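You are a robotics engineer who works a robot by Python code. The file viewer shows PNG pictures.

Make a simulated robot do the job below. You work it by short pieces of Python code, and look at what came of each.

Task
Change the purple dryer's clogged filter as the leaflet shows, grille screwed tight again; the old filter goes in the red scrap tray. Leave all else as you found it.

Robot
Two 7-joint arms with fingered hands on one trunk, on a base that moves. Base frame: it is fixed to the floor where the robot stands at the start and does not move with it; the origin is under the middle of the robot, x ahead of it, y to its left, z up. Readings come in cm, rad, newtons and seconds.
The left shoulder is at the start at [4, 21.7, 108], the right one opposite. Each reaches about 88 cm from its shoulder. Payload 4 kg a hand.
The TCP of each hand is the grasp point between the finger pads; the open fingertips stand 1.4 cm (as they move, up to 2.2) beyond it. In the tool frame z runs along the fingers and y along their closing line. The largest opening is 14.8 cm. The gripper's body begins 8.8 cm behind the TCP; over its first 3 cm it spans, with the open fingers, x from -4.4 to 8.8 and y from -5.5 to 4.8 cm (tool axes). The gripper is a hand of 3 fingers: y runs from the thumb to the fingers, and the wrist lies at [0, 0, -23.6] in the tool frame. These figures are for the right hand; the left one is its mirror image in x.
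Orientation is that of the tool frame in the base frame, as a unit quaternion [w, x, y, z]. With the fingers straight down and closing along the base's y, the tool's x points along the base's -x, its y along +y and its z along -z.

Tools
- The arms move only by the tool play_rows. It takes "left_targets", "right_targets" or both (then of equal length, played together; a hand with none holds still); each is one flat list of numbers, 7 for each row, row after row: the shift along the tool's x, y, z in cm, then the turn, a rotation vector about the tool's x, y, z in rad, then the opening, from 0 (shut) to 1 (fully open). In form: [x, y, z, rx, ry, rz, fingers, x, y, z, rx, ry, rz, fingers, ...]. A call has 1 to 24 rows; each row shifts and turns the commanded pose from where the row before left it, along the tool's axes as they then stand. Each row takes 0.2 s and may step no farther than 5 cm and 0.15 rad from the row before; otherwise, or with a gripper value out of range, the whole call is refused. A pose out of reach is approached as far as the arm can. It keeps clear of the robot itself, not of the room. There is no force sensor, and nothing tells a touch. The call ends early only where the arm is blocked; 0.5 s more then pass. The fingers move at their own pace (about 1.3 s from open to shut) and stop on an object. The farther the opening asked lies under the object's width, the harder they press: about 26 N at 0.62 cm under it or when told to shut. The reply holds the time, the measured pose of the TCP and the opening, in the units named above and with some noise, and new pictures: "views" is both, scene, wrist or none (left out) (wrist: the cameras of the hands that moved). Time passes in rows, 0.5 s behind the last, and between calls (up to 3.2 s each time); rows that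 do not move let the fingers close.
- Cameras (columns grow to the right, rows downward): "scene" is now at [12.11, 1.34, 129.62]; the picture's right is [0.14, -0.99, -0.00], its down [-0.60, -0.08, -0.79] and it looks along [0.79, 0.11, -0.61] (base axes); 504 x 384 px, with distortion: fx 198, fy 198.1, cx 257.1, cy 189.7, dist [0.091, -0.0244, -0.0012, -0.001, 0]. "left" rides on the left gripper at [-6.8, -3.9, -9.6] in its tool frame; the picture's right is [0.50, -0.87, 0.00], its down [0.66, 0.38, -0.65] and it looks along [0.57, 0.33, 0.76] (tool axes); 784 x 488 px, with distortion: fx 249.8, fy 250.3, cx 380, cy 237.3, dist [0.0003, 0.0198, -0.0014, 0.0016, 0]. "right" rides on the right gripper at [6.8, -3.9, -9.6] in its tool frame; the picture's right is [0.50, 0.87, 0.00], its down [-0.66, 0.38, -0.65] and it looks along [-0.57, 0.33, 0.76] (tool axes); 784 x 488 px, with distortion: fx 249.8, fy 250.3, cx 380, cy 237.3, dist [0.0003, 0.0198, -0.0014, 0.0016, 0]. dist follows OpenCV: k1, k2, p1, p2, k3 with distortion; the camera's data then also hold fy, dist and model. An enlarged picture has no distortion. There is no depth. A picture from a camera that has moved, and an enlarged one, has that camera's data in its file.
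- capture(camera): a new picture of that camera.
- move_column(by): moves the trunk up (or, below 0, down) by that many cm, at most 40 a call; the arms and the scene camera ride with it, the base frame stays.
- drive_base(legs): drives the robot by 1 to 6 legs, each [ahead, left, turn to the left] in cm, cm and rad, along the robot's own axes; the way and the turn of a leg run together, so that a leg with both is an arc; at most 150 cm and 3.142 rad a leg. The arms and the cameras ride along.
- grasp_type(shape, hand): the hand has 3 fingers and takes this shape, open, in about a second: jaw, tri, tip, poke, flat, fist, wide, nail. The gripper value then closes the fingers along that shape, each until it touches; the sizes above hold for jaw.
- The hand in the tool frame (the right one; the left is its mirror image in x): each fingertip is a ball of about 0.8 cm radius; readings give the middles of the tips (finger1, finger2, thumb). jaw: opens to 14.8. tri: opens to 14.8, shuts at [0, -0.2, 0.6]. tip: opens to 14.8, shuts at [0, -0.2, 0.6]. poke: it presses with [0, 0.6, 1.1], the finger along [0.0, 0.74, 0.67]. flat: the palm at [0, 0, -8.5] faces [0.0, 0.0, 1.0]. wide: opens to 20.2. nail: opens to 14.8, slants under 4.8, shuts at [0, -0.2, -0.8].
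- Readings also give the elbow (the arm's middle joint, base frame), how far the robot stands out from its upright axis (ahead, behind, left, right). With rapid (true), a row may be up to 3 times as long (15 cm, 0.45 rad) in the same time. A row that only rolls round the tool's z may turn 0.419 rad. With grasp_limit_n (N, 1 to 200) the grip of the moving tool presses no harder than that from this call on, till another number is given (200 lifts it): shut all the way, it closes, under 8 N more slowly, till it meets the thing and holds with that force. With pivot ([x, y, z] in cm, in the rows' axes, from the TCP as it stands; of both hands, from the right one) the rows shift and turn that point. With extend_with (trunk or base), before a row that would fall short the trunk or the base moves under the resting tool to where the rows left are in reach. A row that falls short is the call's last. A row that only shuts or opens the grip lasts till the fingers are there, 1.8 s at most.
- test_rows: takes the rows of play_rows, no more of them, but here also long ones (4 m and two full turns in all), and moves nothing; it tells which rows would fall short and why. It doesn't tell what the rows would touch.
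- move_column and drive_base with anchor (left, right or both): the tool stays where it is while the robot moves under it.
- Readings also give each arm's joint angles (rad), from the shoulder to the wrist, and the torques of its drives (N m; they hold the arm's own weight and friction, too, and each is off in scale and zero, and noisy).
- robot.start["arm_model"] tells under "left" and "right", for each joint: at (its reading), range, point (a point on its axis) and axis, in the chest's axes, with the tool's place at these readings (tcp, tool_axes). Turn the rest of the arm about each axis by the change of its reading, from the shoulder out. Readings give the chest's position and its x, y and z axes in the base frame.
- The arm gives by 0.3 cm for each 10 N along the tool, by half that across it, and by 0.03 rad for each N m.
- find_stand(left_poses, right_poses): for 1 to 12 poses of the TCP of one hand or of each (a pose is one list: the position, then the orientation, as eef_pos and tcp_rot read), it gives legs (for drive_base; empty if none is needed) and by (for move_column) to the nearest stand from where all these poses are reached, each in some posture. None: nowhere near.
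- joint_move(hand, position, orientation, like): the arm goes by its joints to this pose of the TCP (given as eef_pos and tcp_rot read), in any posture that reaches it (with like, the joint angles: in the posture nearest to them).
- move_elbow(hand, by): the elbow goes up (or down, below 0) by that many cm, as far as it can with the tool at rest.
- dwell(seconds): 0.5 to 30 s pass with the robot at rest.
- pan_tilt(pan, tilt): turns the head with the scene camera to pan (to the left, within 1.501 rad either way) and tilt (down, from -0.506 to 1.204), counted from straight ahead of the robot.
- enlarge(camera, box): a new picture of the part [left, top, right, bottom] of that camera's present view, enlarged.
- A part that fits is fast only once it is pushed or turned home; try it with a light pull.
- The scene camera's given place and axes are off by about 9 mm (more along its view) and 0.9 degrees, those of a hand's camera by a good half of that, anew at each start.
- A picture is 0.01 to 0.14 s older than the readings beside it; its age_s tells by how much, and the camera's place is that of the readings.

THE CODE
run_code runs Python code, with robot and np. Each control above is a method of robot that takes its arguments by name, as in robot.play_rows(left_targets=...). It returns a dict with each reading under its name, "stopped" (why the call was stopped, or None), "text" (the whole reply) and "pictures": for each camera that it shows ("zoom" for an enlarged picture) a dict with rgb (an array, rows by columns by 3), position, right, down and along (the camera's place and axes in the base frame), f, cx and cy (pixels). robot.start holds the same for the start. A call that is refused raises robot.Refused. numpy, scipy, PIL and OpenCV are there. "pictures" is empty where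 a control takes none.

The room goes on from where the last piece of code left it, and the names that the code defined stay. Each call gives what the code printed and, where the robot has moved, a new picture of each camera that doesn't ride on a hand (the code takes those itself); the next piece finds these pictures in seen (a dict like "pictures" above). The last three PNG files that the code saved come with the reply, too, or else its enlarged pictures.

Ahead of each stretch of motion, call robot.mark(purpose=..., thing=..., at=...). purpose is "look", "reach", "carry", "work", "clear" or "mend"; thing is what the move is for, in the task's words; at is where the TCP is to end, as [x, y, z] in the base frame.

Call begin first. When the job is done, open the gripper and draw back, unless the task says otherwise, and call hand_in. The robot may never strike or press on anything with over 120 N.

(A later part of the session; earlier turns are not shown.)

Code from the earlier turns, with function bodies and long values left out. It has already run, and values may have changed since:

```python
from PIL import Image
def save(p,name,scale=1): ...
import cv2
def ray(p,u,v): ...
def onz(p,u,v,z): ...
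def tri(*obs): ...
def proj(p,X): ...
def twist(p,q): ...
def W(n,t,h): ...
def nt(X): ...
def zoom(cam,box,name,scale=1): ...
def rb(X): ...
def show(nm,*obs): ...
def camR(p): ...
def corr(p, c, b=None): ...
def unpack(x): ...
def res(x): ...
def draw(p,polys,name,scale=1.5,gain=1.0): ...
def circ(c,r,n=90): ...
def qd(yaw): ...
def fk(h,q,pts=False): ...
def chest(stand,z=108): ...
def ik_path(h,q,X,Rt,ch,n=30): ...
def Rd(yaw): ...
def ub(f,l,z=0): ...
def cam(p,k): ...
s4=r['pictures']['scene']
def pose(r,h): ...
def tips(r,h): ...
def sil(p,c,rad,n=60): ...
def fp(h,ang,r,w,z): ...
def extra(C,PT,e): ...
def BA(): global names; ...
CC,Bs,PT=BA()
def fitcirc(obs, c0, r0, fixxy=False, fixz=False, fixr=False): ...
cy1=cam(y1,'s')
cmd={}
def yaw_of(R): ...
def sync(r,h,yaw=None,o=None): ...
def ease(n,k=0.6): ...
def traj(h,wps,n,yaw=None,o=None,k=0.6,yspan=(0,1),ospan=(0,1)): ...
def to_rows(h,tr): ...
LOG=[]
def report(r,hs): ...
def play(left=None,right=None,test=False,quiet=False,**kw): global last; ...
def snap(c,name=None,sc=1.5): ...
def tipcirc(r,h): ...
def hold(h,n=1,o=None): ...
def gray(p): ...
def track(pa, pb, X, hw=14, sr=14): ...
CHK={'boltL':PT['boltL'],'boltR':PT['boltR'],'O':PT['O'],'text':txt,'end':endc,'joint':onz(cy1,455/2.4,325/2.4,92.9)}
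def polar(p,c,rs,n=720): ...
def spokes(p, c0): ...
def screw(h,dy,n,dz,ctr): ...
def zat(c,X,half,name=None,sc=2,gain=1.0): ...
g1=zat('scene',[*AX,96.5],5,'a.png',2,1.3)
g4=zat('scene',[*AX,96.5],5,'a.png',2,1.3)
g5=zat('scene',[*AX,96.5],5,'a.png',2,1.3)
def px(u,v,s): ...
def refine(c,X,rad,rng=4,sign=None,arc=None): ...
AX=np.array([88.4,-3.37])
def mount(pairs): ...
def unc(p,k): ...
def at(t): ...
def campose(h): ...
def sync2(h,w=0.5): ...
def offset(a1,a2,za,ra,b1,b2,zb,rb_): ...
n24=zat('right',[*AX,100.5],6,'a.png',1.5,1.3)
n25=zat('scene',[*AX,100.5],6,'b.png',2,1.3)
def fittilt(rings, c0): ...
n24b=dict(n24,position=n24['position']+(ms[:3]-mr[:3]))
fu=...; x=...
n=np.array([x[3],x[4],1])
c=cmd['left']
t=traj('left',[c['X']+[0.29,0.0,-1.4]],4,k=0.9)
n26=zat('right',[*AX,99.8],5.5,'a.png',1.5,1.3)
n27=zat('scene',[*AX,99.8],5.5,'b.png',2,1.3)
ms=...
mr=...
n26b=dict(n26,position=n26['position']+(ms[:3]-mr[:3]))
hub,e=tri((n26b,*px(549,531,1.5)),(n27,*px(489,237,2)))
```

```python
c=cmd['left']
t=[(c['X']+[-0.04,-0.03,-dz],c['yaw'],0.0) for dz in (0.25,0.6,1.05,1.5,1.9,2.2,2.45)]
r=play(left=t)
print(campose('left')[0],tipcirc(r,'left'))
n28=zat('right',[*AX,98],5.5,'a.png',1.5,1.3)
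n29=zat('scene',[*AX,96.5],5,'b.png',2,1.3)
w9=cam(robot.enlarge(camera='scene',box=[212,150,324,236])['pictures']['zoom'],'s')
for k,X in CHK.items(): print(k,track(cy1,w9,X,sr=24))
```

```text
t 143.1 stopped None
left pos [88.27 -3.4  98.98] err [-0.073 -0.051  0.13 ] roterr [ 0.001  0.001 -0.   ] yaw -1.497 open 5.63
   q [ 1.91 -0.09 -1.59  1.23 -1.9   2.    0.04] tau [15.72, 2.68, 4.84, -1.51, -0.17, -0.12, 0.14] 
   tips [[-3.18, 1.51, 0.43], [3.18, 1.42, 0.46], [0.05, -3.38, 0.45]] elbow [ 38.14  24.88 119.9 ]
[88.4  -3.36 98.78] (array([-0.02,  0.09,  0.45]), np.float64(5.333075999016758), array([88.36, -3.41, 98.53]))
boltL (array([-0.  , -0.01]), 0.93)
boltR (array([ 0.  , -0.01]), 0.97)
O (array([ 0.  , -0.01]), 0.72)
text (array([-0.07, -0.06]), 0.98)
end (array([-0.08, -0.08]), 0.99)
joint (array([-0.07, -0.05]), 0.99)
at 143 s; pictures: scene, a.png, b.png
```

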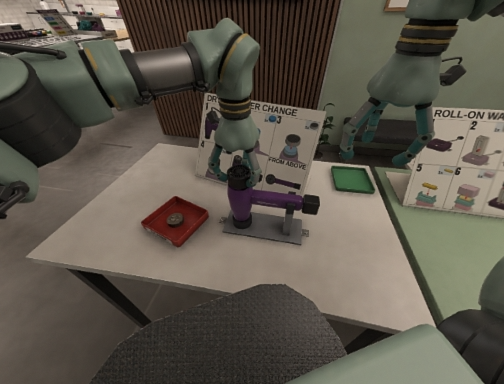

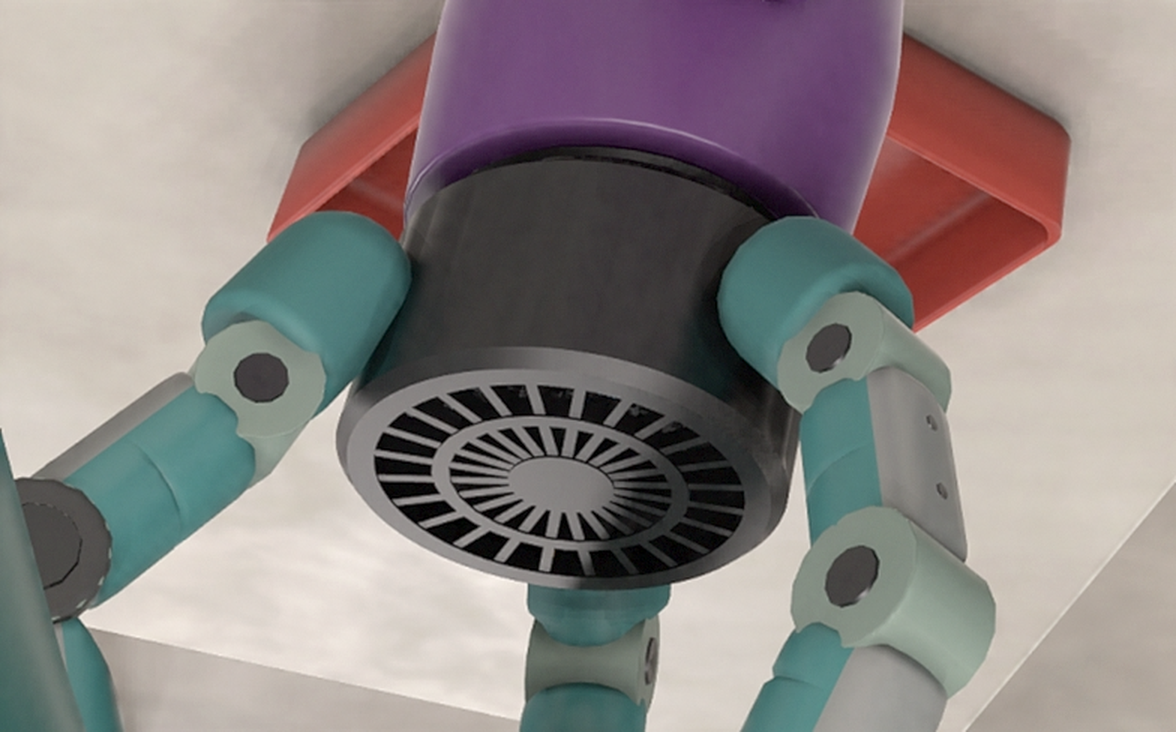

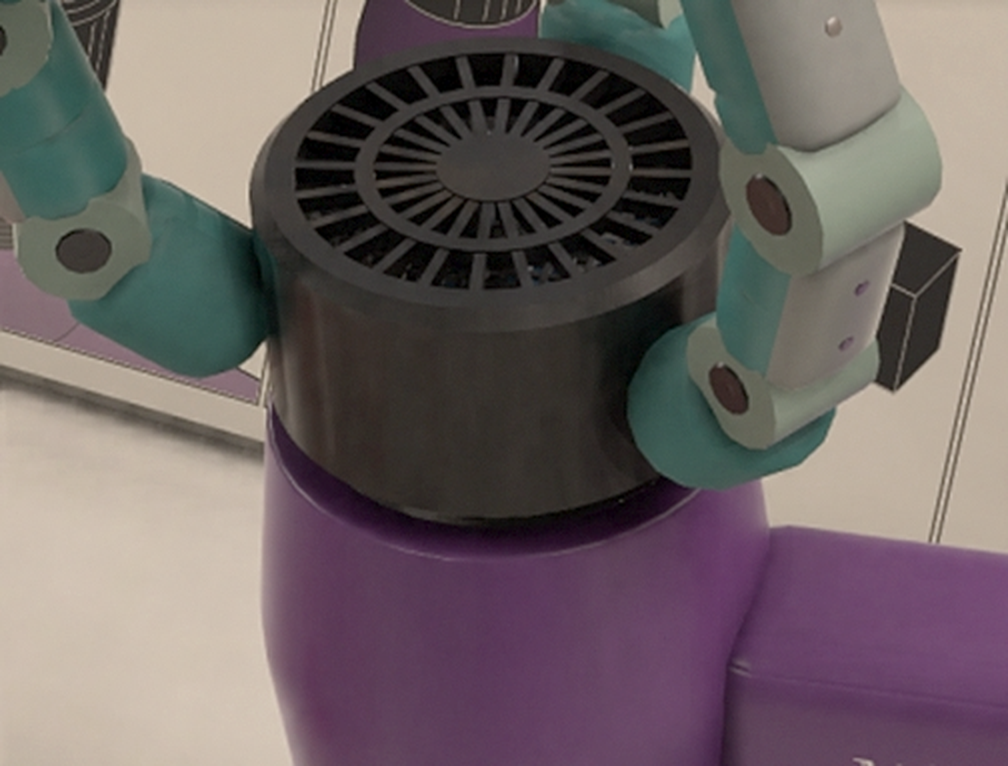

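```python
robot.mark(purpose="work", thing="grille (screw on)", at=[88.35,-3.38,98.6])
OFF=np.array([0,0.06,0]); c=cmd['left']; CT=(c['X']+c['R']@OFF)[:2]; print(CT)
t=screw('left',-2.8,19,-0.17,CT)
t=[(X-[0,0,0.15*min(1,(i+1)/2)],y,o) for i,(X,y,o) in enumerate(t)]
r=play(left=t)
print(campose('left')[0],tipcirc(r,'left'),r['chest position'])
n30=zat('right',[*AX,98],5.5,'a.png',1.5,1.3)
n31=zat('scene',[*AX,96.5],5,'b.png',2,1.3)
w9=cam(robot.enlarge(camera='scene',box=[212,150,324,236])['pictures']['zoom'],'s')
for k,X in CHK.items(): print(k,track(cy1,w9,X,sr=24))
```

```text
[88.4  -3.34]
t 147.5 stopped None
left pos [88.39 -3.36 98.65] err [-0.068 -0.04   0.12 ] roterr [-0.005 -0.004  0.004] yaw -4.297 open 5.59
   q [ 2.   -0.1  -1.74  1.23 -1.7   1.85 -2.72] tau [15.32, 1.61, 4.38, -1.22, 0.32, 0.04, 0.05] 
   tips [[-3.18, 1.51, 0.43], [3.22, 1.38, 0.5], [-0.04, -3.34, 0.54]] elbow [ 37.95  24.15 122.79]
[88.3  -3.38 98.7 ] (array([-0.01,  0.12,  0.49]), np.float64(5.3261422317428835), array([88.28, -3.41, 98.16])) [131.7, 18.98, 107.94]
boltL (array([0., 0.]), 0.95)
boltR (array([-0.  , -0.01]), 0.97)
O (array([-0., -0.]), 0.87)
text (array([-0.06, -0.04]), 0.94)
end (array([-0.06, -0.04]), 1.0)
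joint (array([-0.07, -0.04]), 0.99)
at 148 s; pictures: scene, a.png, b.png
```

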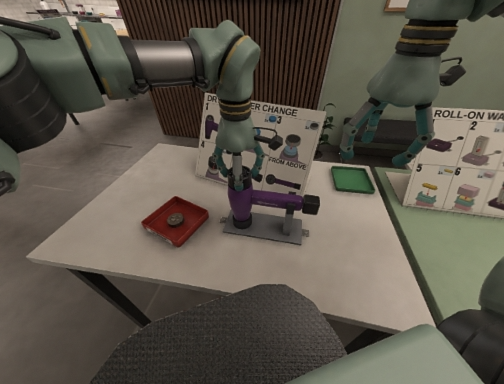

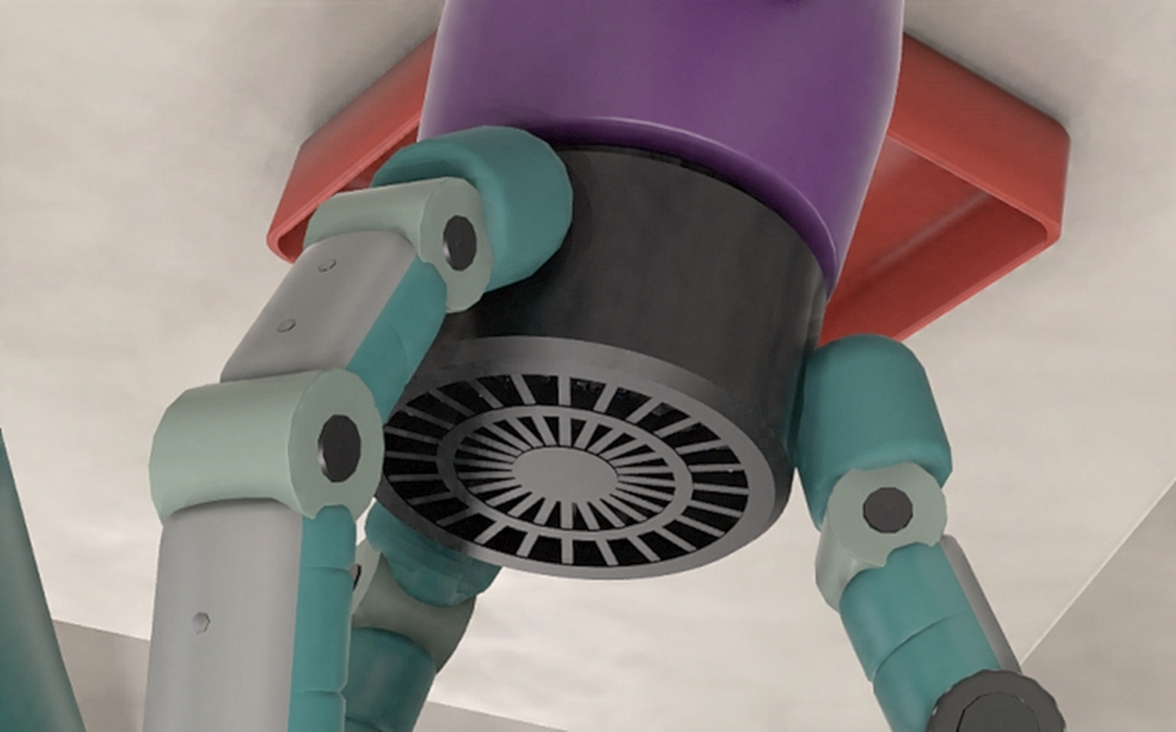

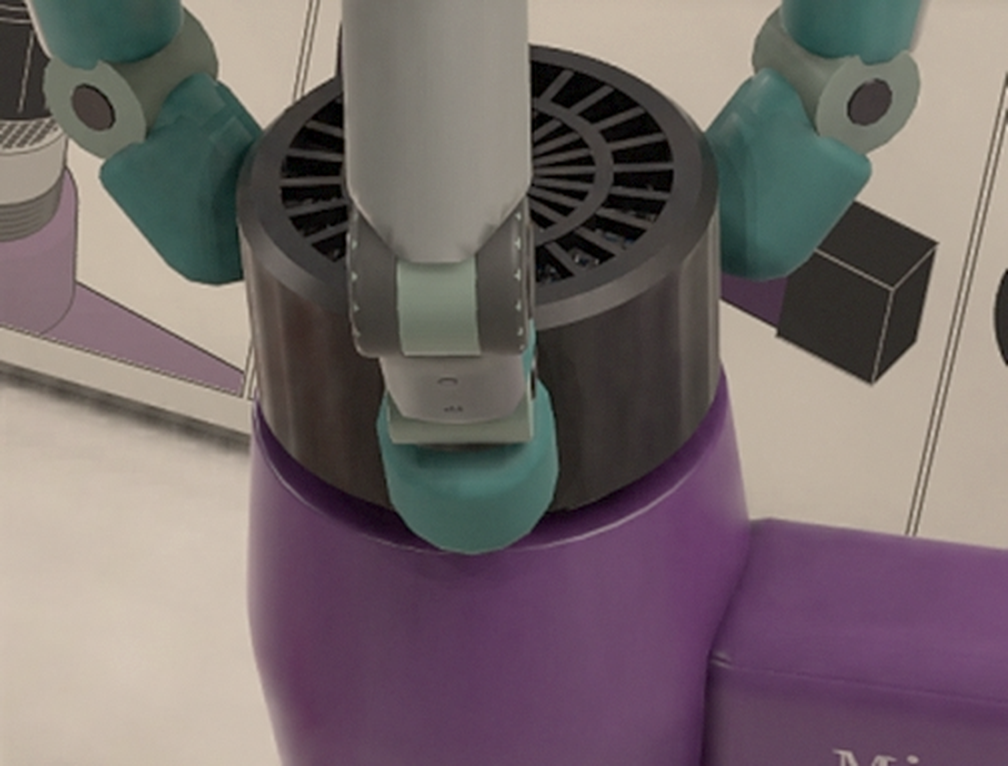

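```python
robot.mark(purpose="work", thing="grille (screw on)", at=[88.35,-3.38,98.2])
sync2('left'); c=cmd['left']; y=-4.297; CT=np.array([88.36,-3.39]); OFF=np.array([0,0.1,0])
Xd=np.r_[CT,98.55]
t=[(c['X'],y,7.8/14.8),(Xd,y,7.8/14.8)]
t+=[(Xd,y+5.6*k/14,7.8/14.8) for k in range(1,15)]
y2=y+5.6; X1=np.r_[CT,98.5]-Rd(y2)@OFF
t+=[(X1,y2,7.0/14.8),(X1,y2,0.0)]
r=play(left=t); print(campose('left')[0],tipcirc(r,'left'))
c=cmd['left']
t=screw('left',-5.6,38,-0.34,CT)
r=play(left=t)
print(campose('left')[0],tipcirc(r,'left'),r['chest position'])
print([ (l['clock'],l['left_joint torques'][6]) for l in LOG[-3:]])
n32=zat('right',[*AX,98],5.5,'a.png',1.5,1.3)
n33=zat('scene',[*AX,96.5],5,'b.png',2,1.3)
w9=cam(robot.enlarge(camera='scene',box=[212,150,324,236])['pictures']['zoom'],'s')
for k,X in CHK.items(): print(k,track(cy1,w9,X,sr=24))
```

```text
t 153.0 stopped None
left pos [88.62 -3.38 98.39] err [ 0.164  0.036 -0.11 ] roterr [ 0.002 -0.003  0.004] yaw 1.303 open 5.39
   q [ 1.72 -0.1  -1.31  1.25 -2.37  2.34  2.69] tau [17.42, 2.33, 5.92, 0.21, -0.24, -0.1, 0.08] 
   tips [[-2.91, 1.67, 0.46], [3.18, 1.85, 0.53], [0.07, -3.14, 0.51]] elbow [ 39.77  25.31 114.69]
[88.51 -3.27 98.29] (array([0.18, 0.26, 0.5 ]), np.float64(5.19538836021866), array([88.33, -3.49, 97.89]))
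t 161.7 stopped None
left pos [88.58 -3.28 98.09] err [ 0.129  0.07  -0.07 ] roterr [0.006 0.001 0.002] yaw -4.297 open 5.4
   q [ 1.98 -0.09 -1.72  1.25 -1.71  1.84 -2.7 ] tau [16.09, 4.75, 4.12, -1.75, -0.4, -0.04, 0.14] 
   tips [[-2.91, 1.67, 0.46], [3.18, 1.85, 0.53], [0.07, -3.14, 0.51]] elbow [ 37.83  24.96 122.05]
[88.48 -3.33 98.09] (array([0.18, 0.26, 0.5 ]), np.float64(5.19538836021866), array([88.42, -3.55, 97.59])) [131.81, 19.01, 107.94]
[(153.0, 0.08), (158.3, 0.1), (161.7, 0.14)]
boltL (array([-0., -0.]), 0.93)
boltR (array([0., 0.]), 0.93)
O (array([ 0., -0.]), 0.75)
text (array([-0.13, -0.04]), 0.96)
end (array([-0.1 , -0.07]), 1.0)
joint (array([-0.15, -0.04]), 0.99)
at 162 s; pictures: scene, a.png, b.png
```

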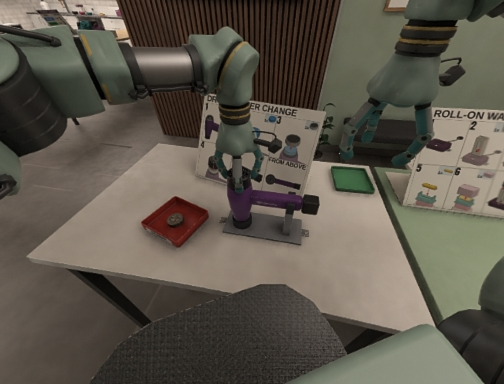

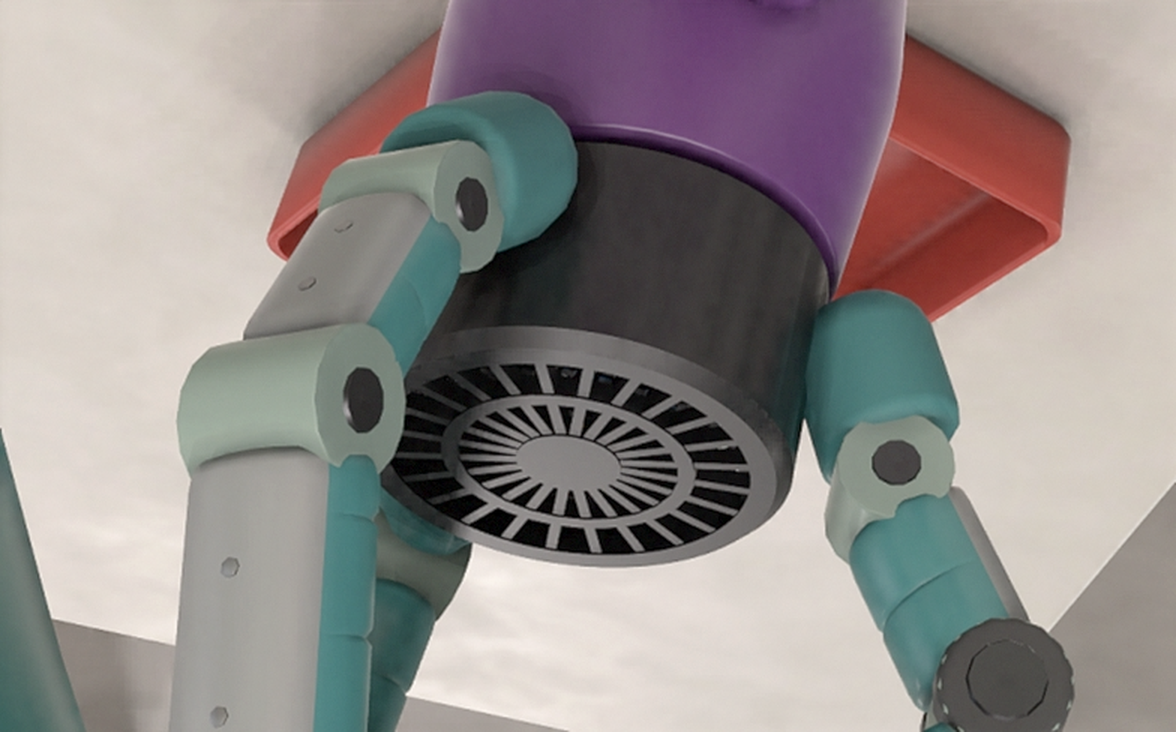

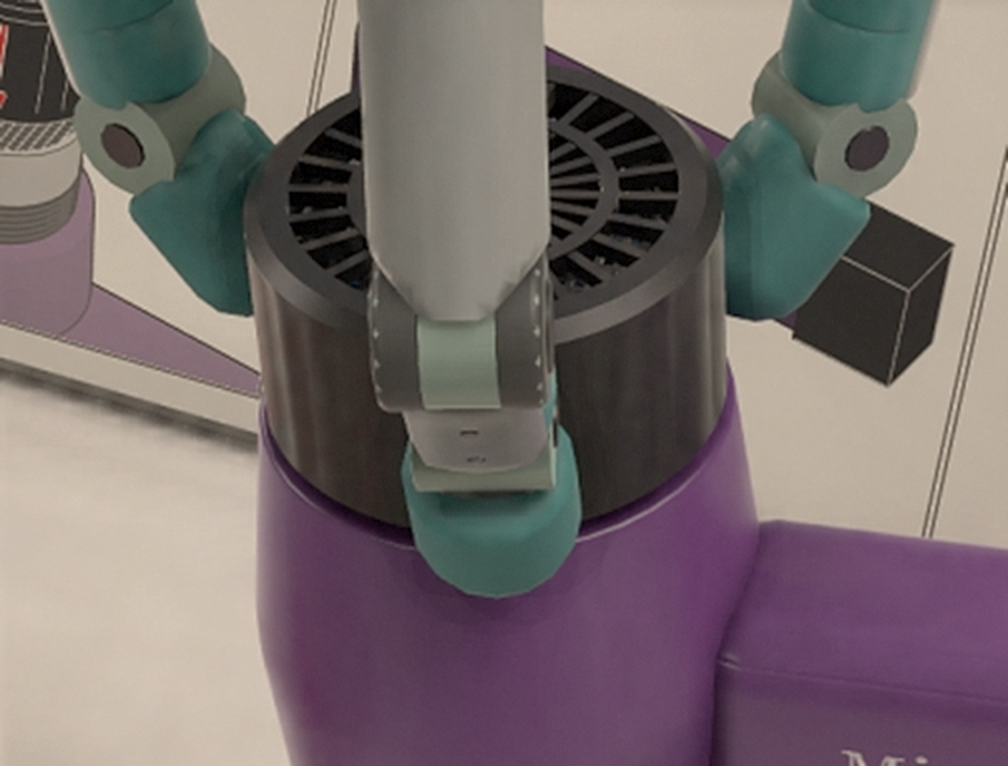

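```python
def unwrap(p,ctr,az,zs):
    A,Z=np.meshgrid(np.radians(az),zs); X=np.stack([ctr[0]+2.98*np.cos(A),ctr[1]+2.98*np.sin(A),Z],-1).reshape(-1,3)
    uv=proj(p,X).astype(np.float32).reshape(len(zs),len(az),2)
    return cv2.remap(np.asarray(p['rgb']).astype(np.float32),uv[...,0],uv[...,1],cv2.INTER_CUBIC)
az=np.linspace(-25,85,330); zs=np.linspace(97.2,95.6,160)
ims=[]
for nm,p in [('y1 0',cy1),('g1 3.15',g1),('g4 5.65',g4),('g5 11.25',g5),('n29',n29),('n31',n31),('n33',n33)]:
    u=unwrap(p,[88.4,-3.38],az,zs); u=255*(np.clip(u/110,0,1))**0.8; u=u.astype(np.uint8).copy(); cv2.putText(u,nm,(2,15),0,.5,(255,255,0)); ims.append(u)
ims.append(ims[0]*0)
Image.fromarray(np.vstack([np.hstack(ims[:2]),np.hstack(ims[2:4]),np.hstack(ims[4:6]),np.hstack(ims[6:])])).resize((1320,1280),Image.BICUBIC).save('a.png')
```

```text
at 162 s; pictures: a.png
```

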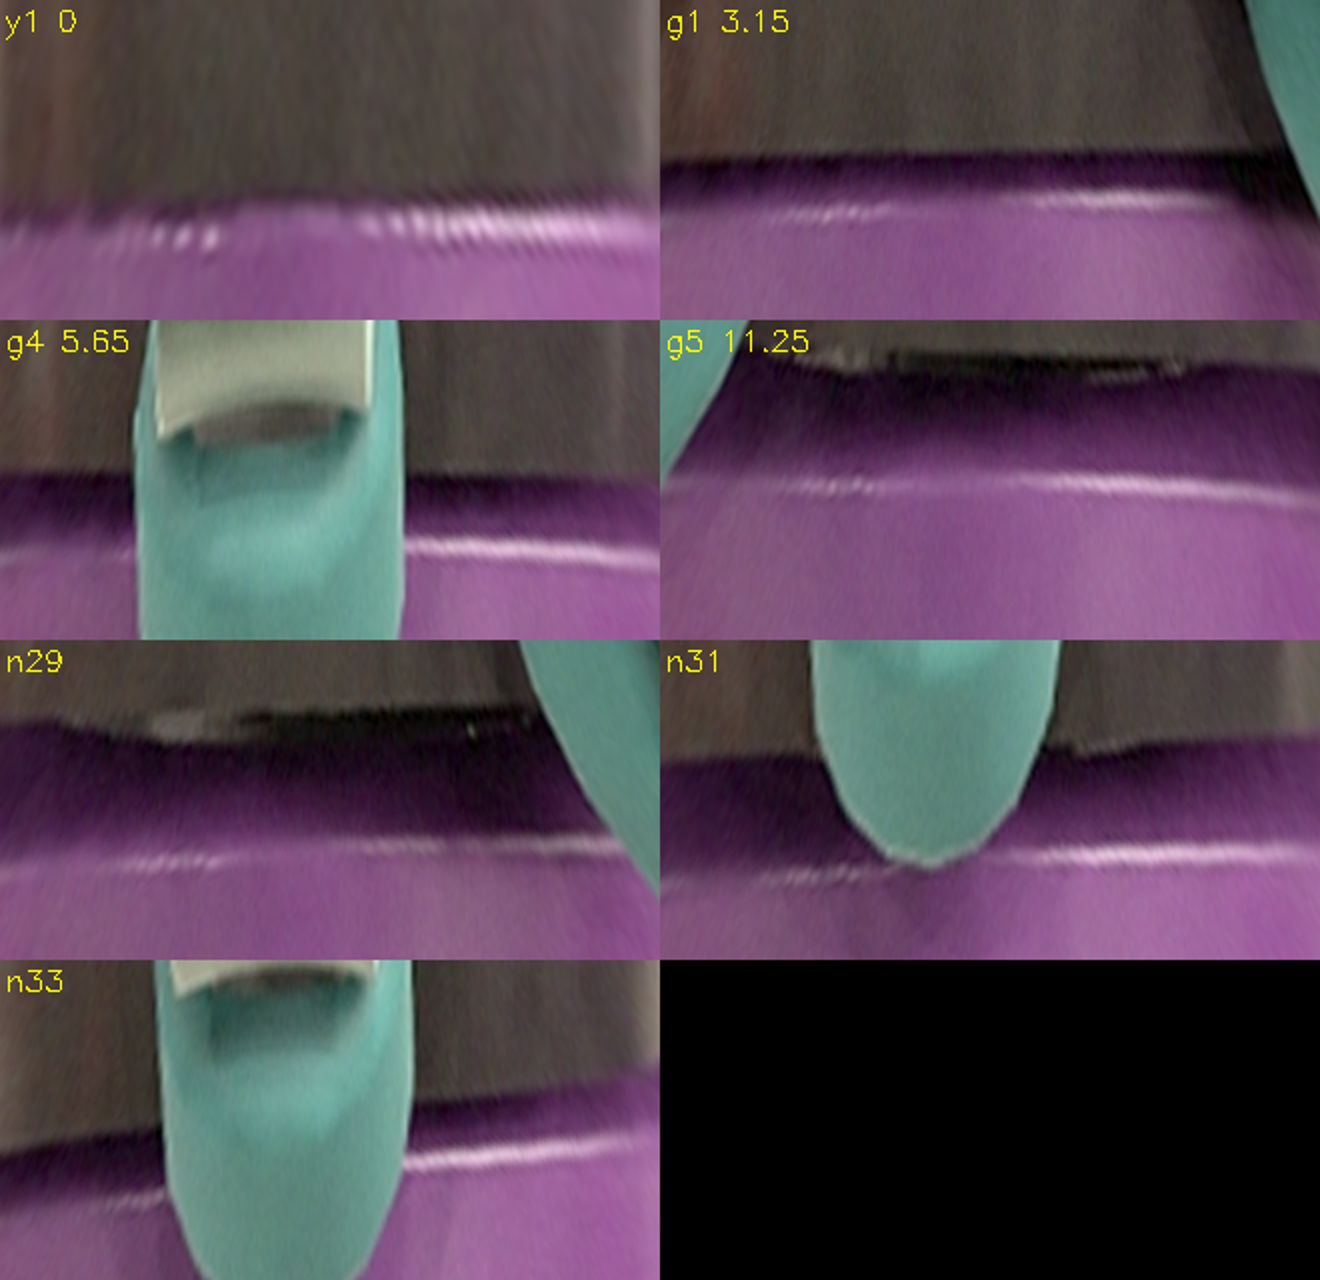

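```python
robot.mark(purpose="work", thing="grille (screw tight)", at=[88.35,-3.38,98.0])
sync2('left'); c=cmd['left']; y=-4.297; CT=np.array([88.33,-3.38]); OFF=np.array([0,0.1,0])
Xd=np.r_[CT,98.3]
t=[(c['X'],y,7.8/14.8),(Xd,y,7.8/14.8)]
t+=[(Xd,y+5.2*k/13,7.8/14.8) for k in range(1,14)]
y2=y+5.2; X1=np.r_[CT,98.3]-Rd(y2)@OFF
t+=[(X1,y2,7.0/14.8),(X1,y2,0.0)]
r=play(left=t); print(campose('left')[0],tipcirc(r,'left'))
Y_LAST=y2; lA=snap('left'); print(spokes(lA,[*CT,99.45]))
tc=tipcirc(r,'left')[0]; OFF=np.r_[tc[:2]*0.8,0]; c=cmd['left']; CT=(c['X']+c['R']@OFF)[:2]; print(OFF,CT)
t=screw('left',-3.55,24,-0.2,CT)
r=play(left=t)
print(campose('left')[0],tipcirc(r,'left'),r['chest position'])
n34=zat('scene',[*AX,96.5],5,'b.png',2,1.3)
lB=snap('left'); print(spokes(lB,[*CT,99.3]))
```

```text
t 166.5 stopped None
left pos [88.38 -3.35 98.22] err [-0.029  0.092 -0.08 ] roterr [-0.004  0.003 -0.001] yaw 0.903 open 5.51
   q [ 1.76 -0.1  -1.37  1.25 -2.27  2.25  2.34] tau [16.91, 2.08, 5.88, 0.49, -0.02, 0.03, 0.17] 
   tips [[-3.14, 1.67, 0.51], [2.92, 1.65, 0.49], [-0.02, -3.43, 0.51]] elbow [ 39.79  25.22 115.63]
[88.43 -3.4  98.3 ] (array([-0.12,  0.02,  0.5 ]), np.float64(5.294591600436455), array([88.44, -3.25, 97.72]))
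(array([88.1 , -3.48]), np.float64(5.03), np.float64(4.86))
[-0.09  0.01  0.  ] [88.46 -3.36]
t 171.9 stopped None
left pos [88.53 -3.32 98.04] err [-0.001 -0.014 -0.06 ] roterr [-0.002 -0.    -0.002] yaw -2.647 open 5.48
   q [ 1.95 -0.09 -1.68  1.25 -1.78  1.9  -1.07] tau [17.49, 3.79, 4.69, -2.24, -0.25, 0.18, 0.13] 
   tips [[-2.99, 1.85, 0.49], [2.92, 1.65, 0.49], [-0.03, -3.29, 0.54]] elbow [ 38.38  25.02 121.03]
[88.46 -3.38 97.98] (array([-0.09,  0.1 ,  0.51]), np.float64(5.175508845646053), array([88.5 , -3.45, 97.53])) [131.77, 19.0, 107.73]
(array([88.66, -3.48]), np.float64(-3.43), np.float64(5.38))
at 172 s; pictures: scene, b.png
```

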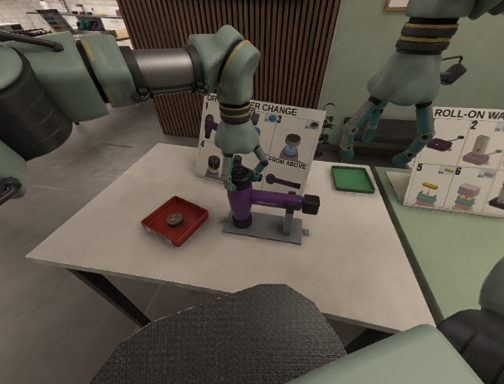

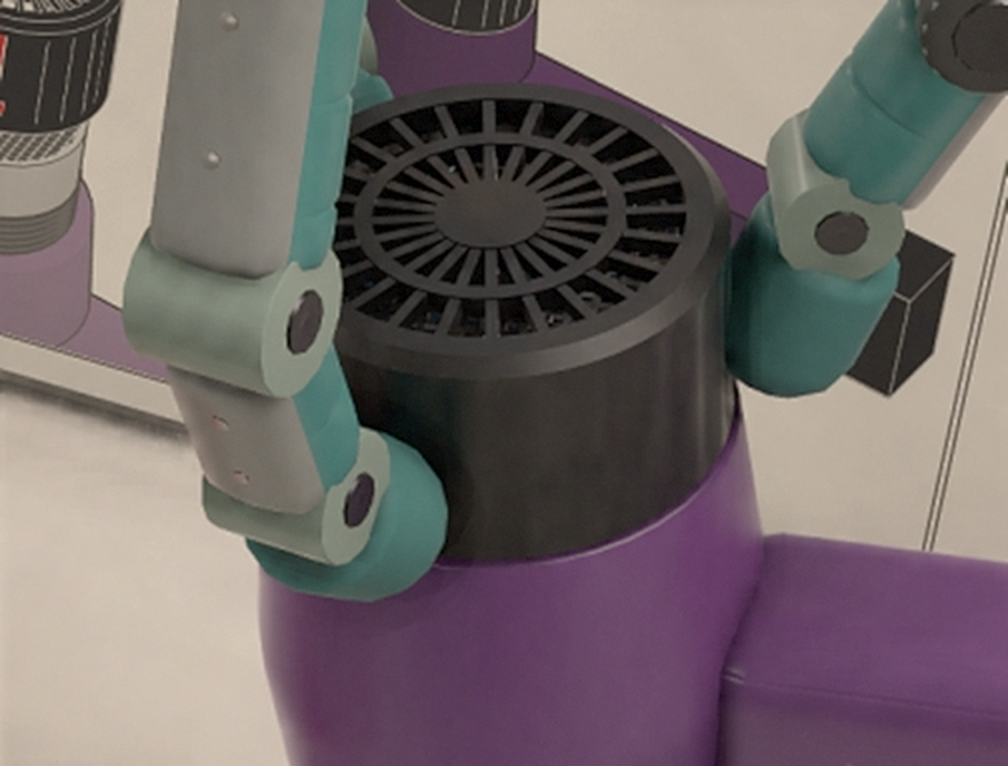

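```python
OFF=np.array([-0.09,0.06,0]); c=cmd['left']; CT=(c['X']+c['R']@OFF)[:2]
def step(dy,n):
    r=play(left=screw('left',-dy,n,-dy*0.048,CT),quiet=True)
    p=snap('left'); X,R=pose(r,'left'); sp=spokes(p,[*CT,99.27])
    print('turned %.2f'%(Y_LAST-cmd['left']['yaw']),'tau7',r['left_joint torques'][6],'yaw err %.3f'%((yaw_of(R)-cmd['left']['yaw']+np.pi)%(2*np.pi)-np.pi),'spokes',sp[1],'tips',r['left_fingertips'],r['stopped'])
    return r['left_joint torques'][6]-0.13
tq=step(0.5,4)
for i in range(4):
    if abs(tq)>0.5: break
    tq=step(0.14,1)
n35=zat('scene',[*AX,96.5],5,'b.png',2,1.3)
w9=cam(robot.enlarge(camera='scene',box=[212,150,324,236])['pictures']['zoom'],'s')
for k,X in CHK.items(): print(k,track(cy1,w9,X,sr=24))
```

```text
turned 4.05 tau7 -0.06 yaw err 0.003 spokes -0.48 tips [[-3.03, 1.89, 0.48], [2.98, 1.8, 0.48], [-0.03, -3.29, 0.54]] None
turned 4.19 tau7 -0.18 yaw err 0.005 spokes 6.41 tips [[-3.05, 1.77, 0.54], [2.98, 1.8, 0.48], [-0.03, -3.29, 0.54]] None
turned 4.33 tau7 -0.59 yaw err 0.015 spokes 4.7 tips [[-2.67, 2.03, 0.53], [3.27, 1.5, 0.54], [-0.03, -3.29, 0.54]] None
boltL (array([0.  , 0.01]), 0.94)
boltR (array([-0.,  0.]), 0.96)
O (array([0., 0.]), 0.77)
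text (array([-0.12,  0.01]), 0.98)
end (array([-0.1 ,  0.05]), 0.99)
joint (array([0.3 , 0.07]), 0.92)
at 175 s; pictures: scene, b.png
```

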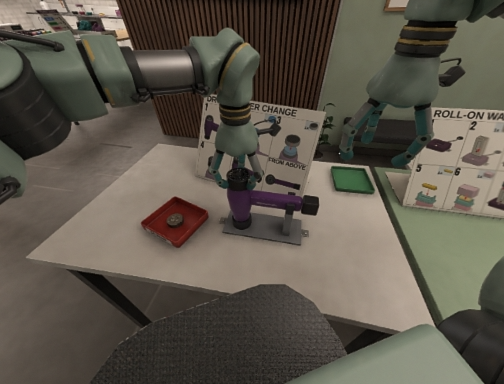

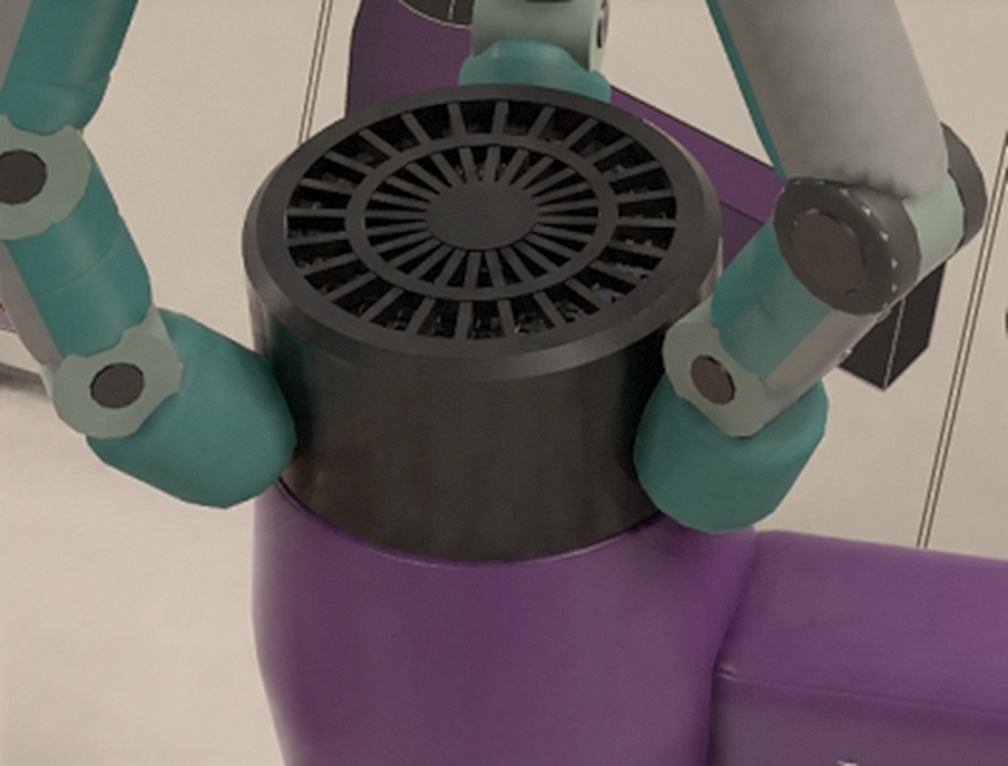

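```python
tq=step(0.08,1)
n36=zat('scene',[*AX,96.5],5,'b.png',2,1.3)
print(spokes(n35,[*AX,99.25]),spokes(n36,[*AX,99.25]))
w9=cam(robot.enlarge(camera='scene',box=[212,150,324,236])['pictures']['zoom'],'s')
for k,X in CHK.items(): print(k,track(cy1,w9,X,sr=24))
```

```text
turned 4.41 tau7 -0.63 yaw err 0.024 spokes 4.3 tips [[-2.74, 2.2, 0.49], [3.16, 1.51, 0.5], [-0.03, -3.29, 0.54]] None
(array([88.48, -3.48]), np.float64(5.2), np.float64(6.93)) (array([88.38, -3.52]), np.float64(4.99), np.float64(7.54))
boltL (array([ 0.01, -0.  ]), 0.95)
boltR (array([ 0.01, -0.  ]), 0.94)
O (array([ 0.01, -0.  ]), 0.76)
text (array([-0.12, -0.04]), 0.94)
end (array([-0.1 ,  0.01]), 1.0)
joint (array([0.18, 0.01]), 0.94)
at 176 s; pictures: scene, b.png
```

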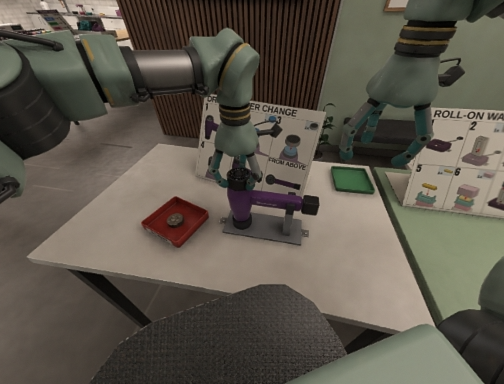

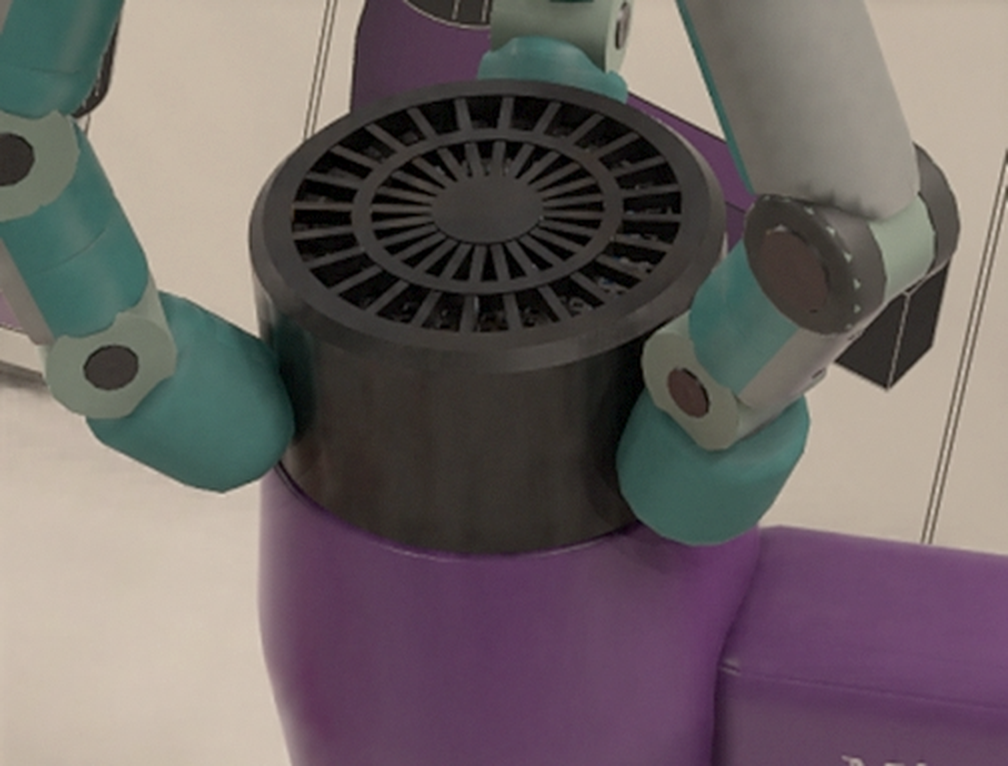

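```python
END=ub(45,27,113)
robot.mark(purpose="clear", thing="purple dryer", at=[float(v) for v in END])
c=cmd['left']
r=play(left=[(c['X'],c['yaw'],8.2/14.8)],quiet=True)
sync2('left');sync2('right'); c=cmd['left']
tl=traj('left',[c['X']+[0,0,5],ub(56,13,109.5),END],13,k=0.8,yaw=c['yaw']+0.8,yspan=(0.25,1),o=1.0,ospan=(0.2,1))
tr_=traj('right',[ub(55,-19,114)],13,o=1.0)
r=play(left=tl,right=tr_)
f1=zoom('scene',[130,140,390,270],'a.png',2.4)
f2=zat('scene',[*AX,96.5],5,'b.png',2,1.3)
w9=cam(zoom('scene',[212,150,324,236],'c.png',2),'s')
for k,X in CHK.items(): print(k,track(cy1,w9,X,sr=24))
print(spokes(f2,[*AX,99.25]))
sf=snap('scene')
for k in ('rFR','rNL','gFL','lTR','lTL'): print(k,track(cam(s4,'s'),sf,PT[k],hw=6,sr=5))
```

```text
t 180.8 stopped None
left pos [107.16 -20.22 112.91] err [ 0.075  0.163 -0.09 ] roterr [ 0.003  0.007 -0.005] yaw -2.707 open 14.7
   q [ 2.29  0.52 -1.73  1.59 -1.71  2.18 -1.52] tau [12.97, -2.61, 4.45, -2.41, 0.05, 0.17, 0.08] 
   tips [[-7.08, 4.1, 0.68], [7.03, 4.07, 0.56], [0.08, -8.18, 0.59]] elbow [ 20.52  39.7  129.48]
right pos [ 88.51  22.83 114.04] err [ 0.088 -0.004  0.04 ] roterr [0.003 0.    0.002] yaw -1.436 open 14.79
   q [ 2.53  1.03 -1.73  1.98 -1.88  2.58  0.57] tau [8.47, -8.85, 3.51, -2.1, -0.07, 0.02, -0.13] 
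   tips [[7.13, 4.07, 0.56], [-7.12, 4.13, 0.68], [0.07, -8.17, 0.61]] elbow [ 52.26 -43.88 125.33]
boltL (array([0.  , 0.01]), 0.92)
boltR (array([ 0.01, -0.01]), 0.98)
O (array([0.01, 0.  ]), 0.78)
text (array([-0.08,  0.01]), 0.96)
end (array([-0.07,  0.03]), 0.99)
joint (array([-0.07, -0.01]), 1.0)
(array([88.39, -3.44]), np.float64(4.97), np.float64(9.51))
rFR (array([-0.01,  0.  ]), 1.0)
rNL (array([-0.03, -0.01]), 1.0)
gFL (array([-0.01,  0.01]), 0.99)
lTR (array([-0.09, -0.36]), 0.82)
lTL (array([ 0.04, -0.03]), 0.98)
at 181 s; pictures: scene, a.png, b.png, c.png
```

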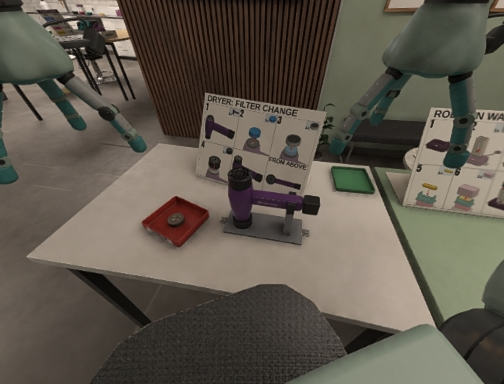

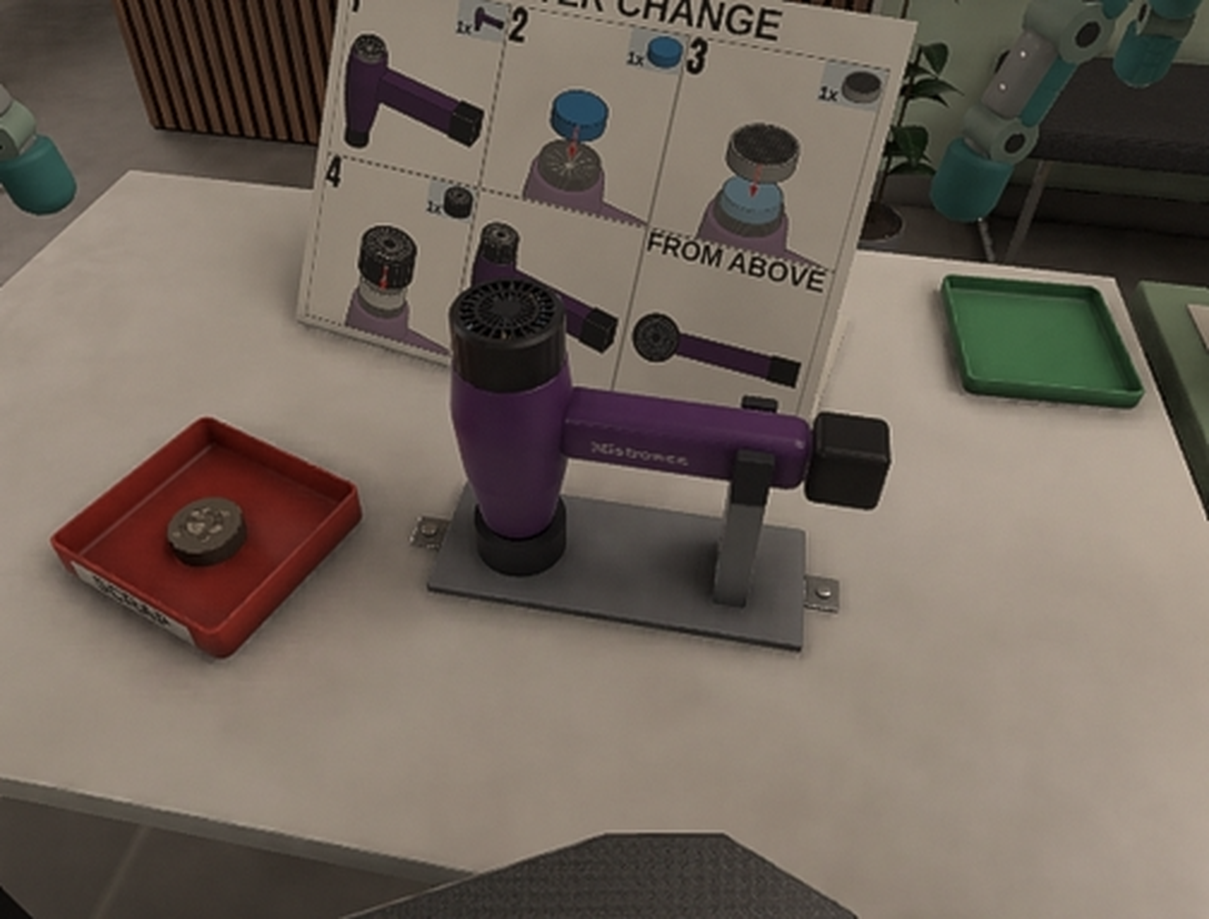

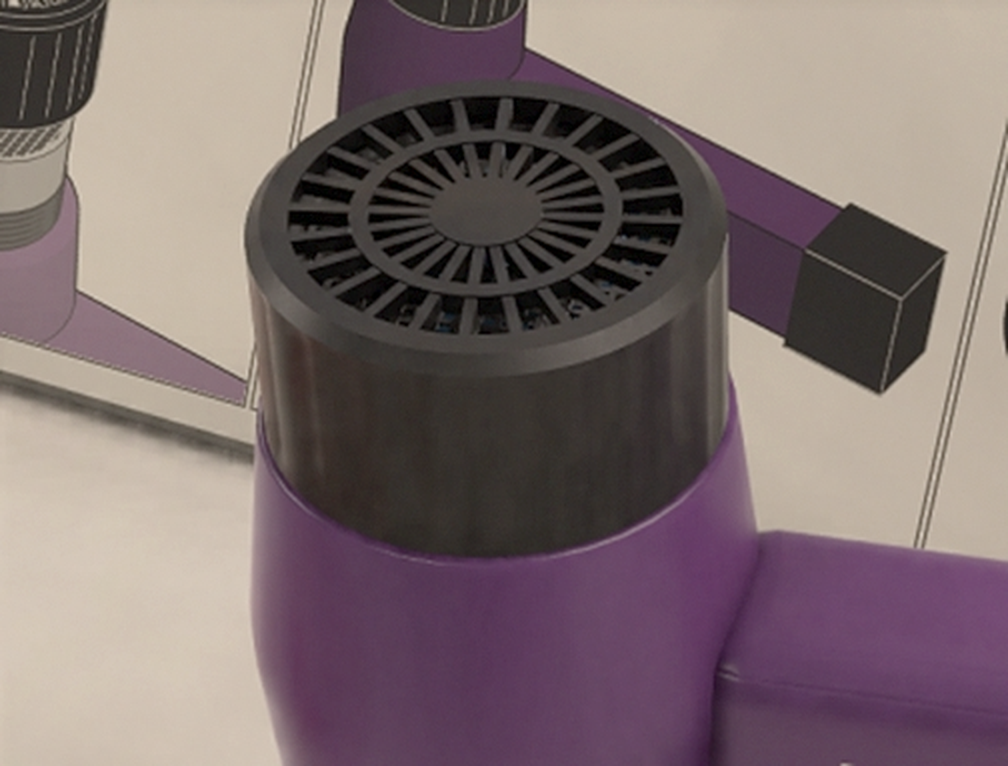

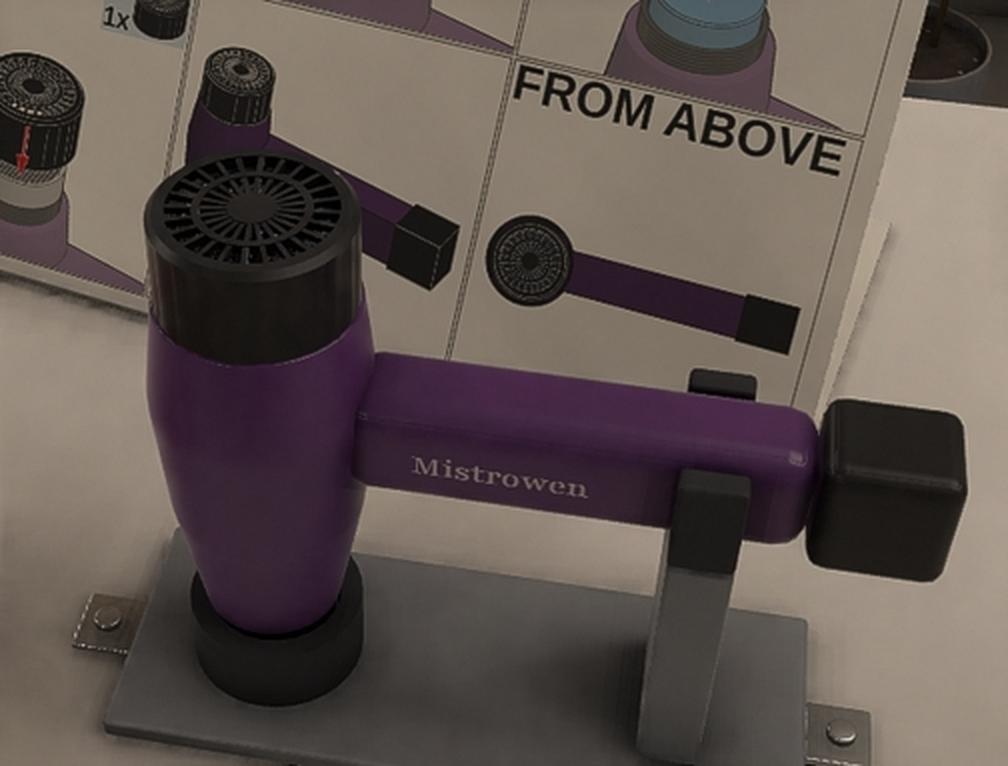

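Request:
hand_in()

```text
Handed in.
```

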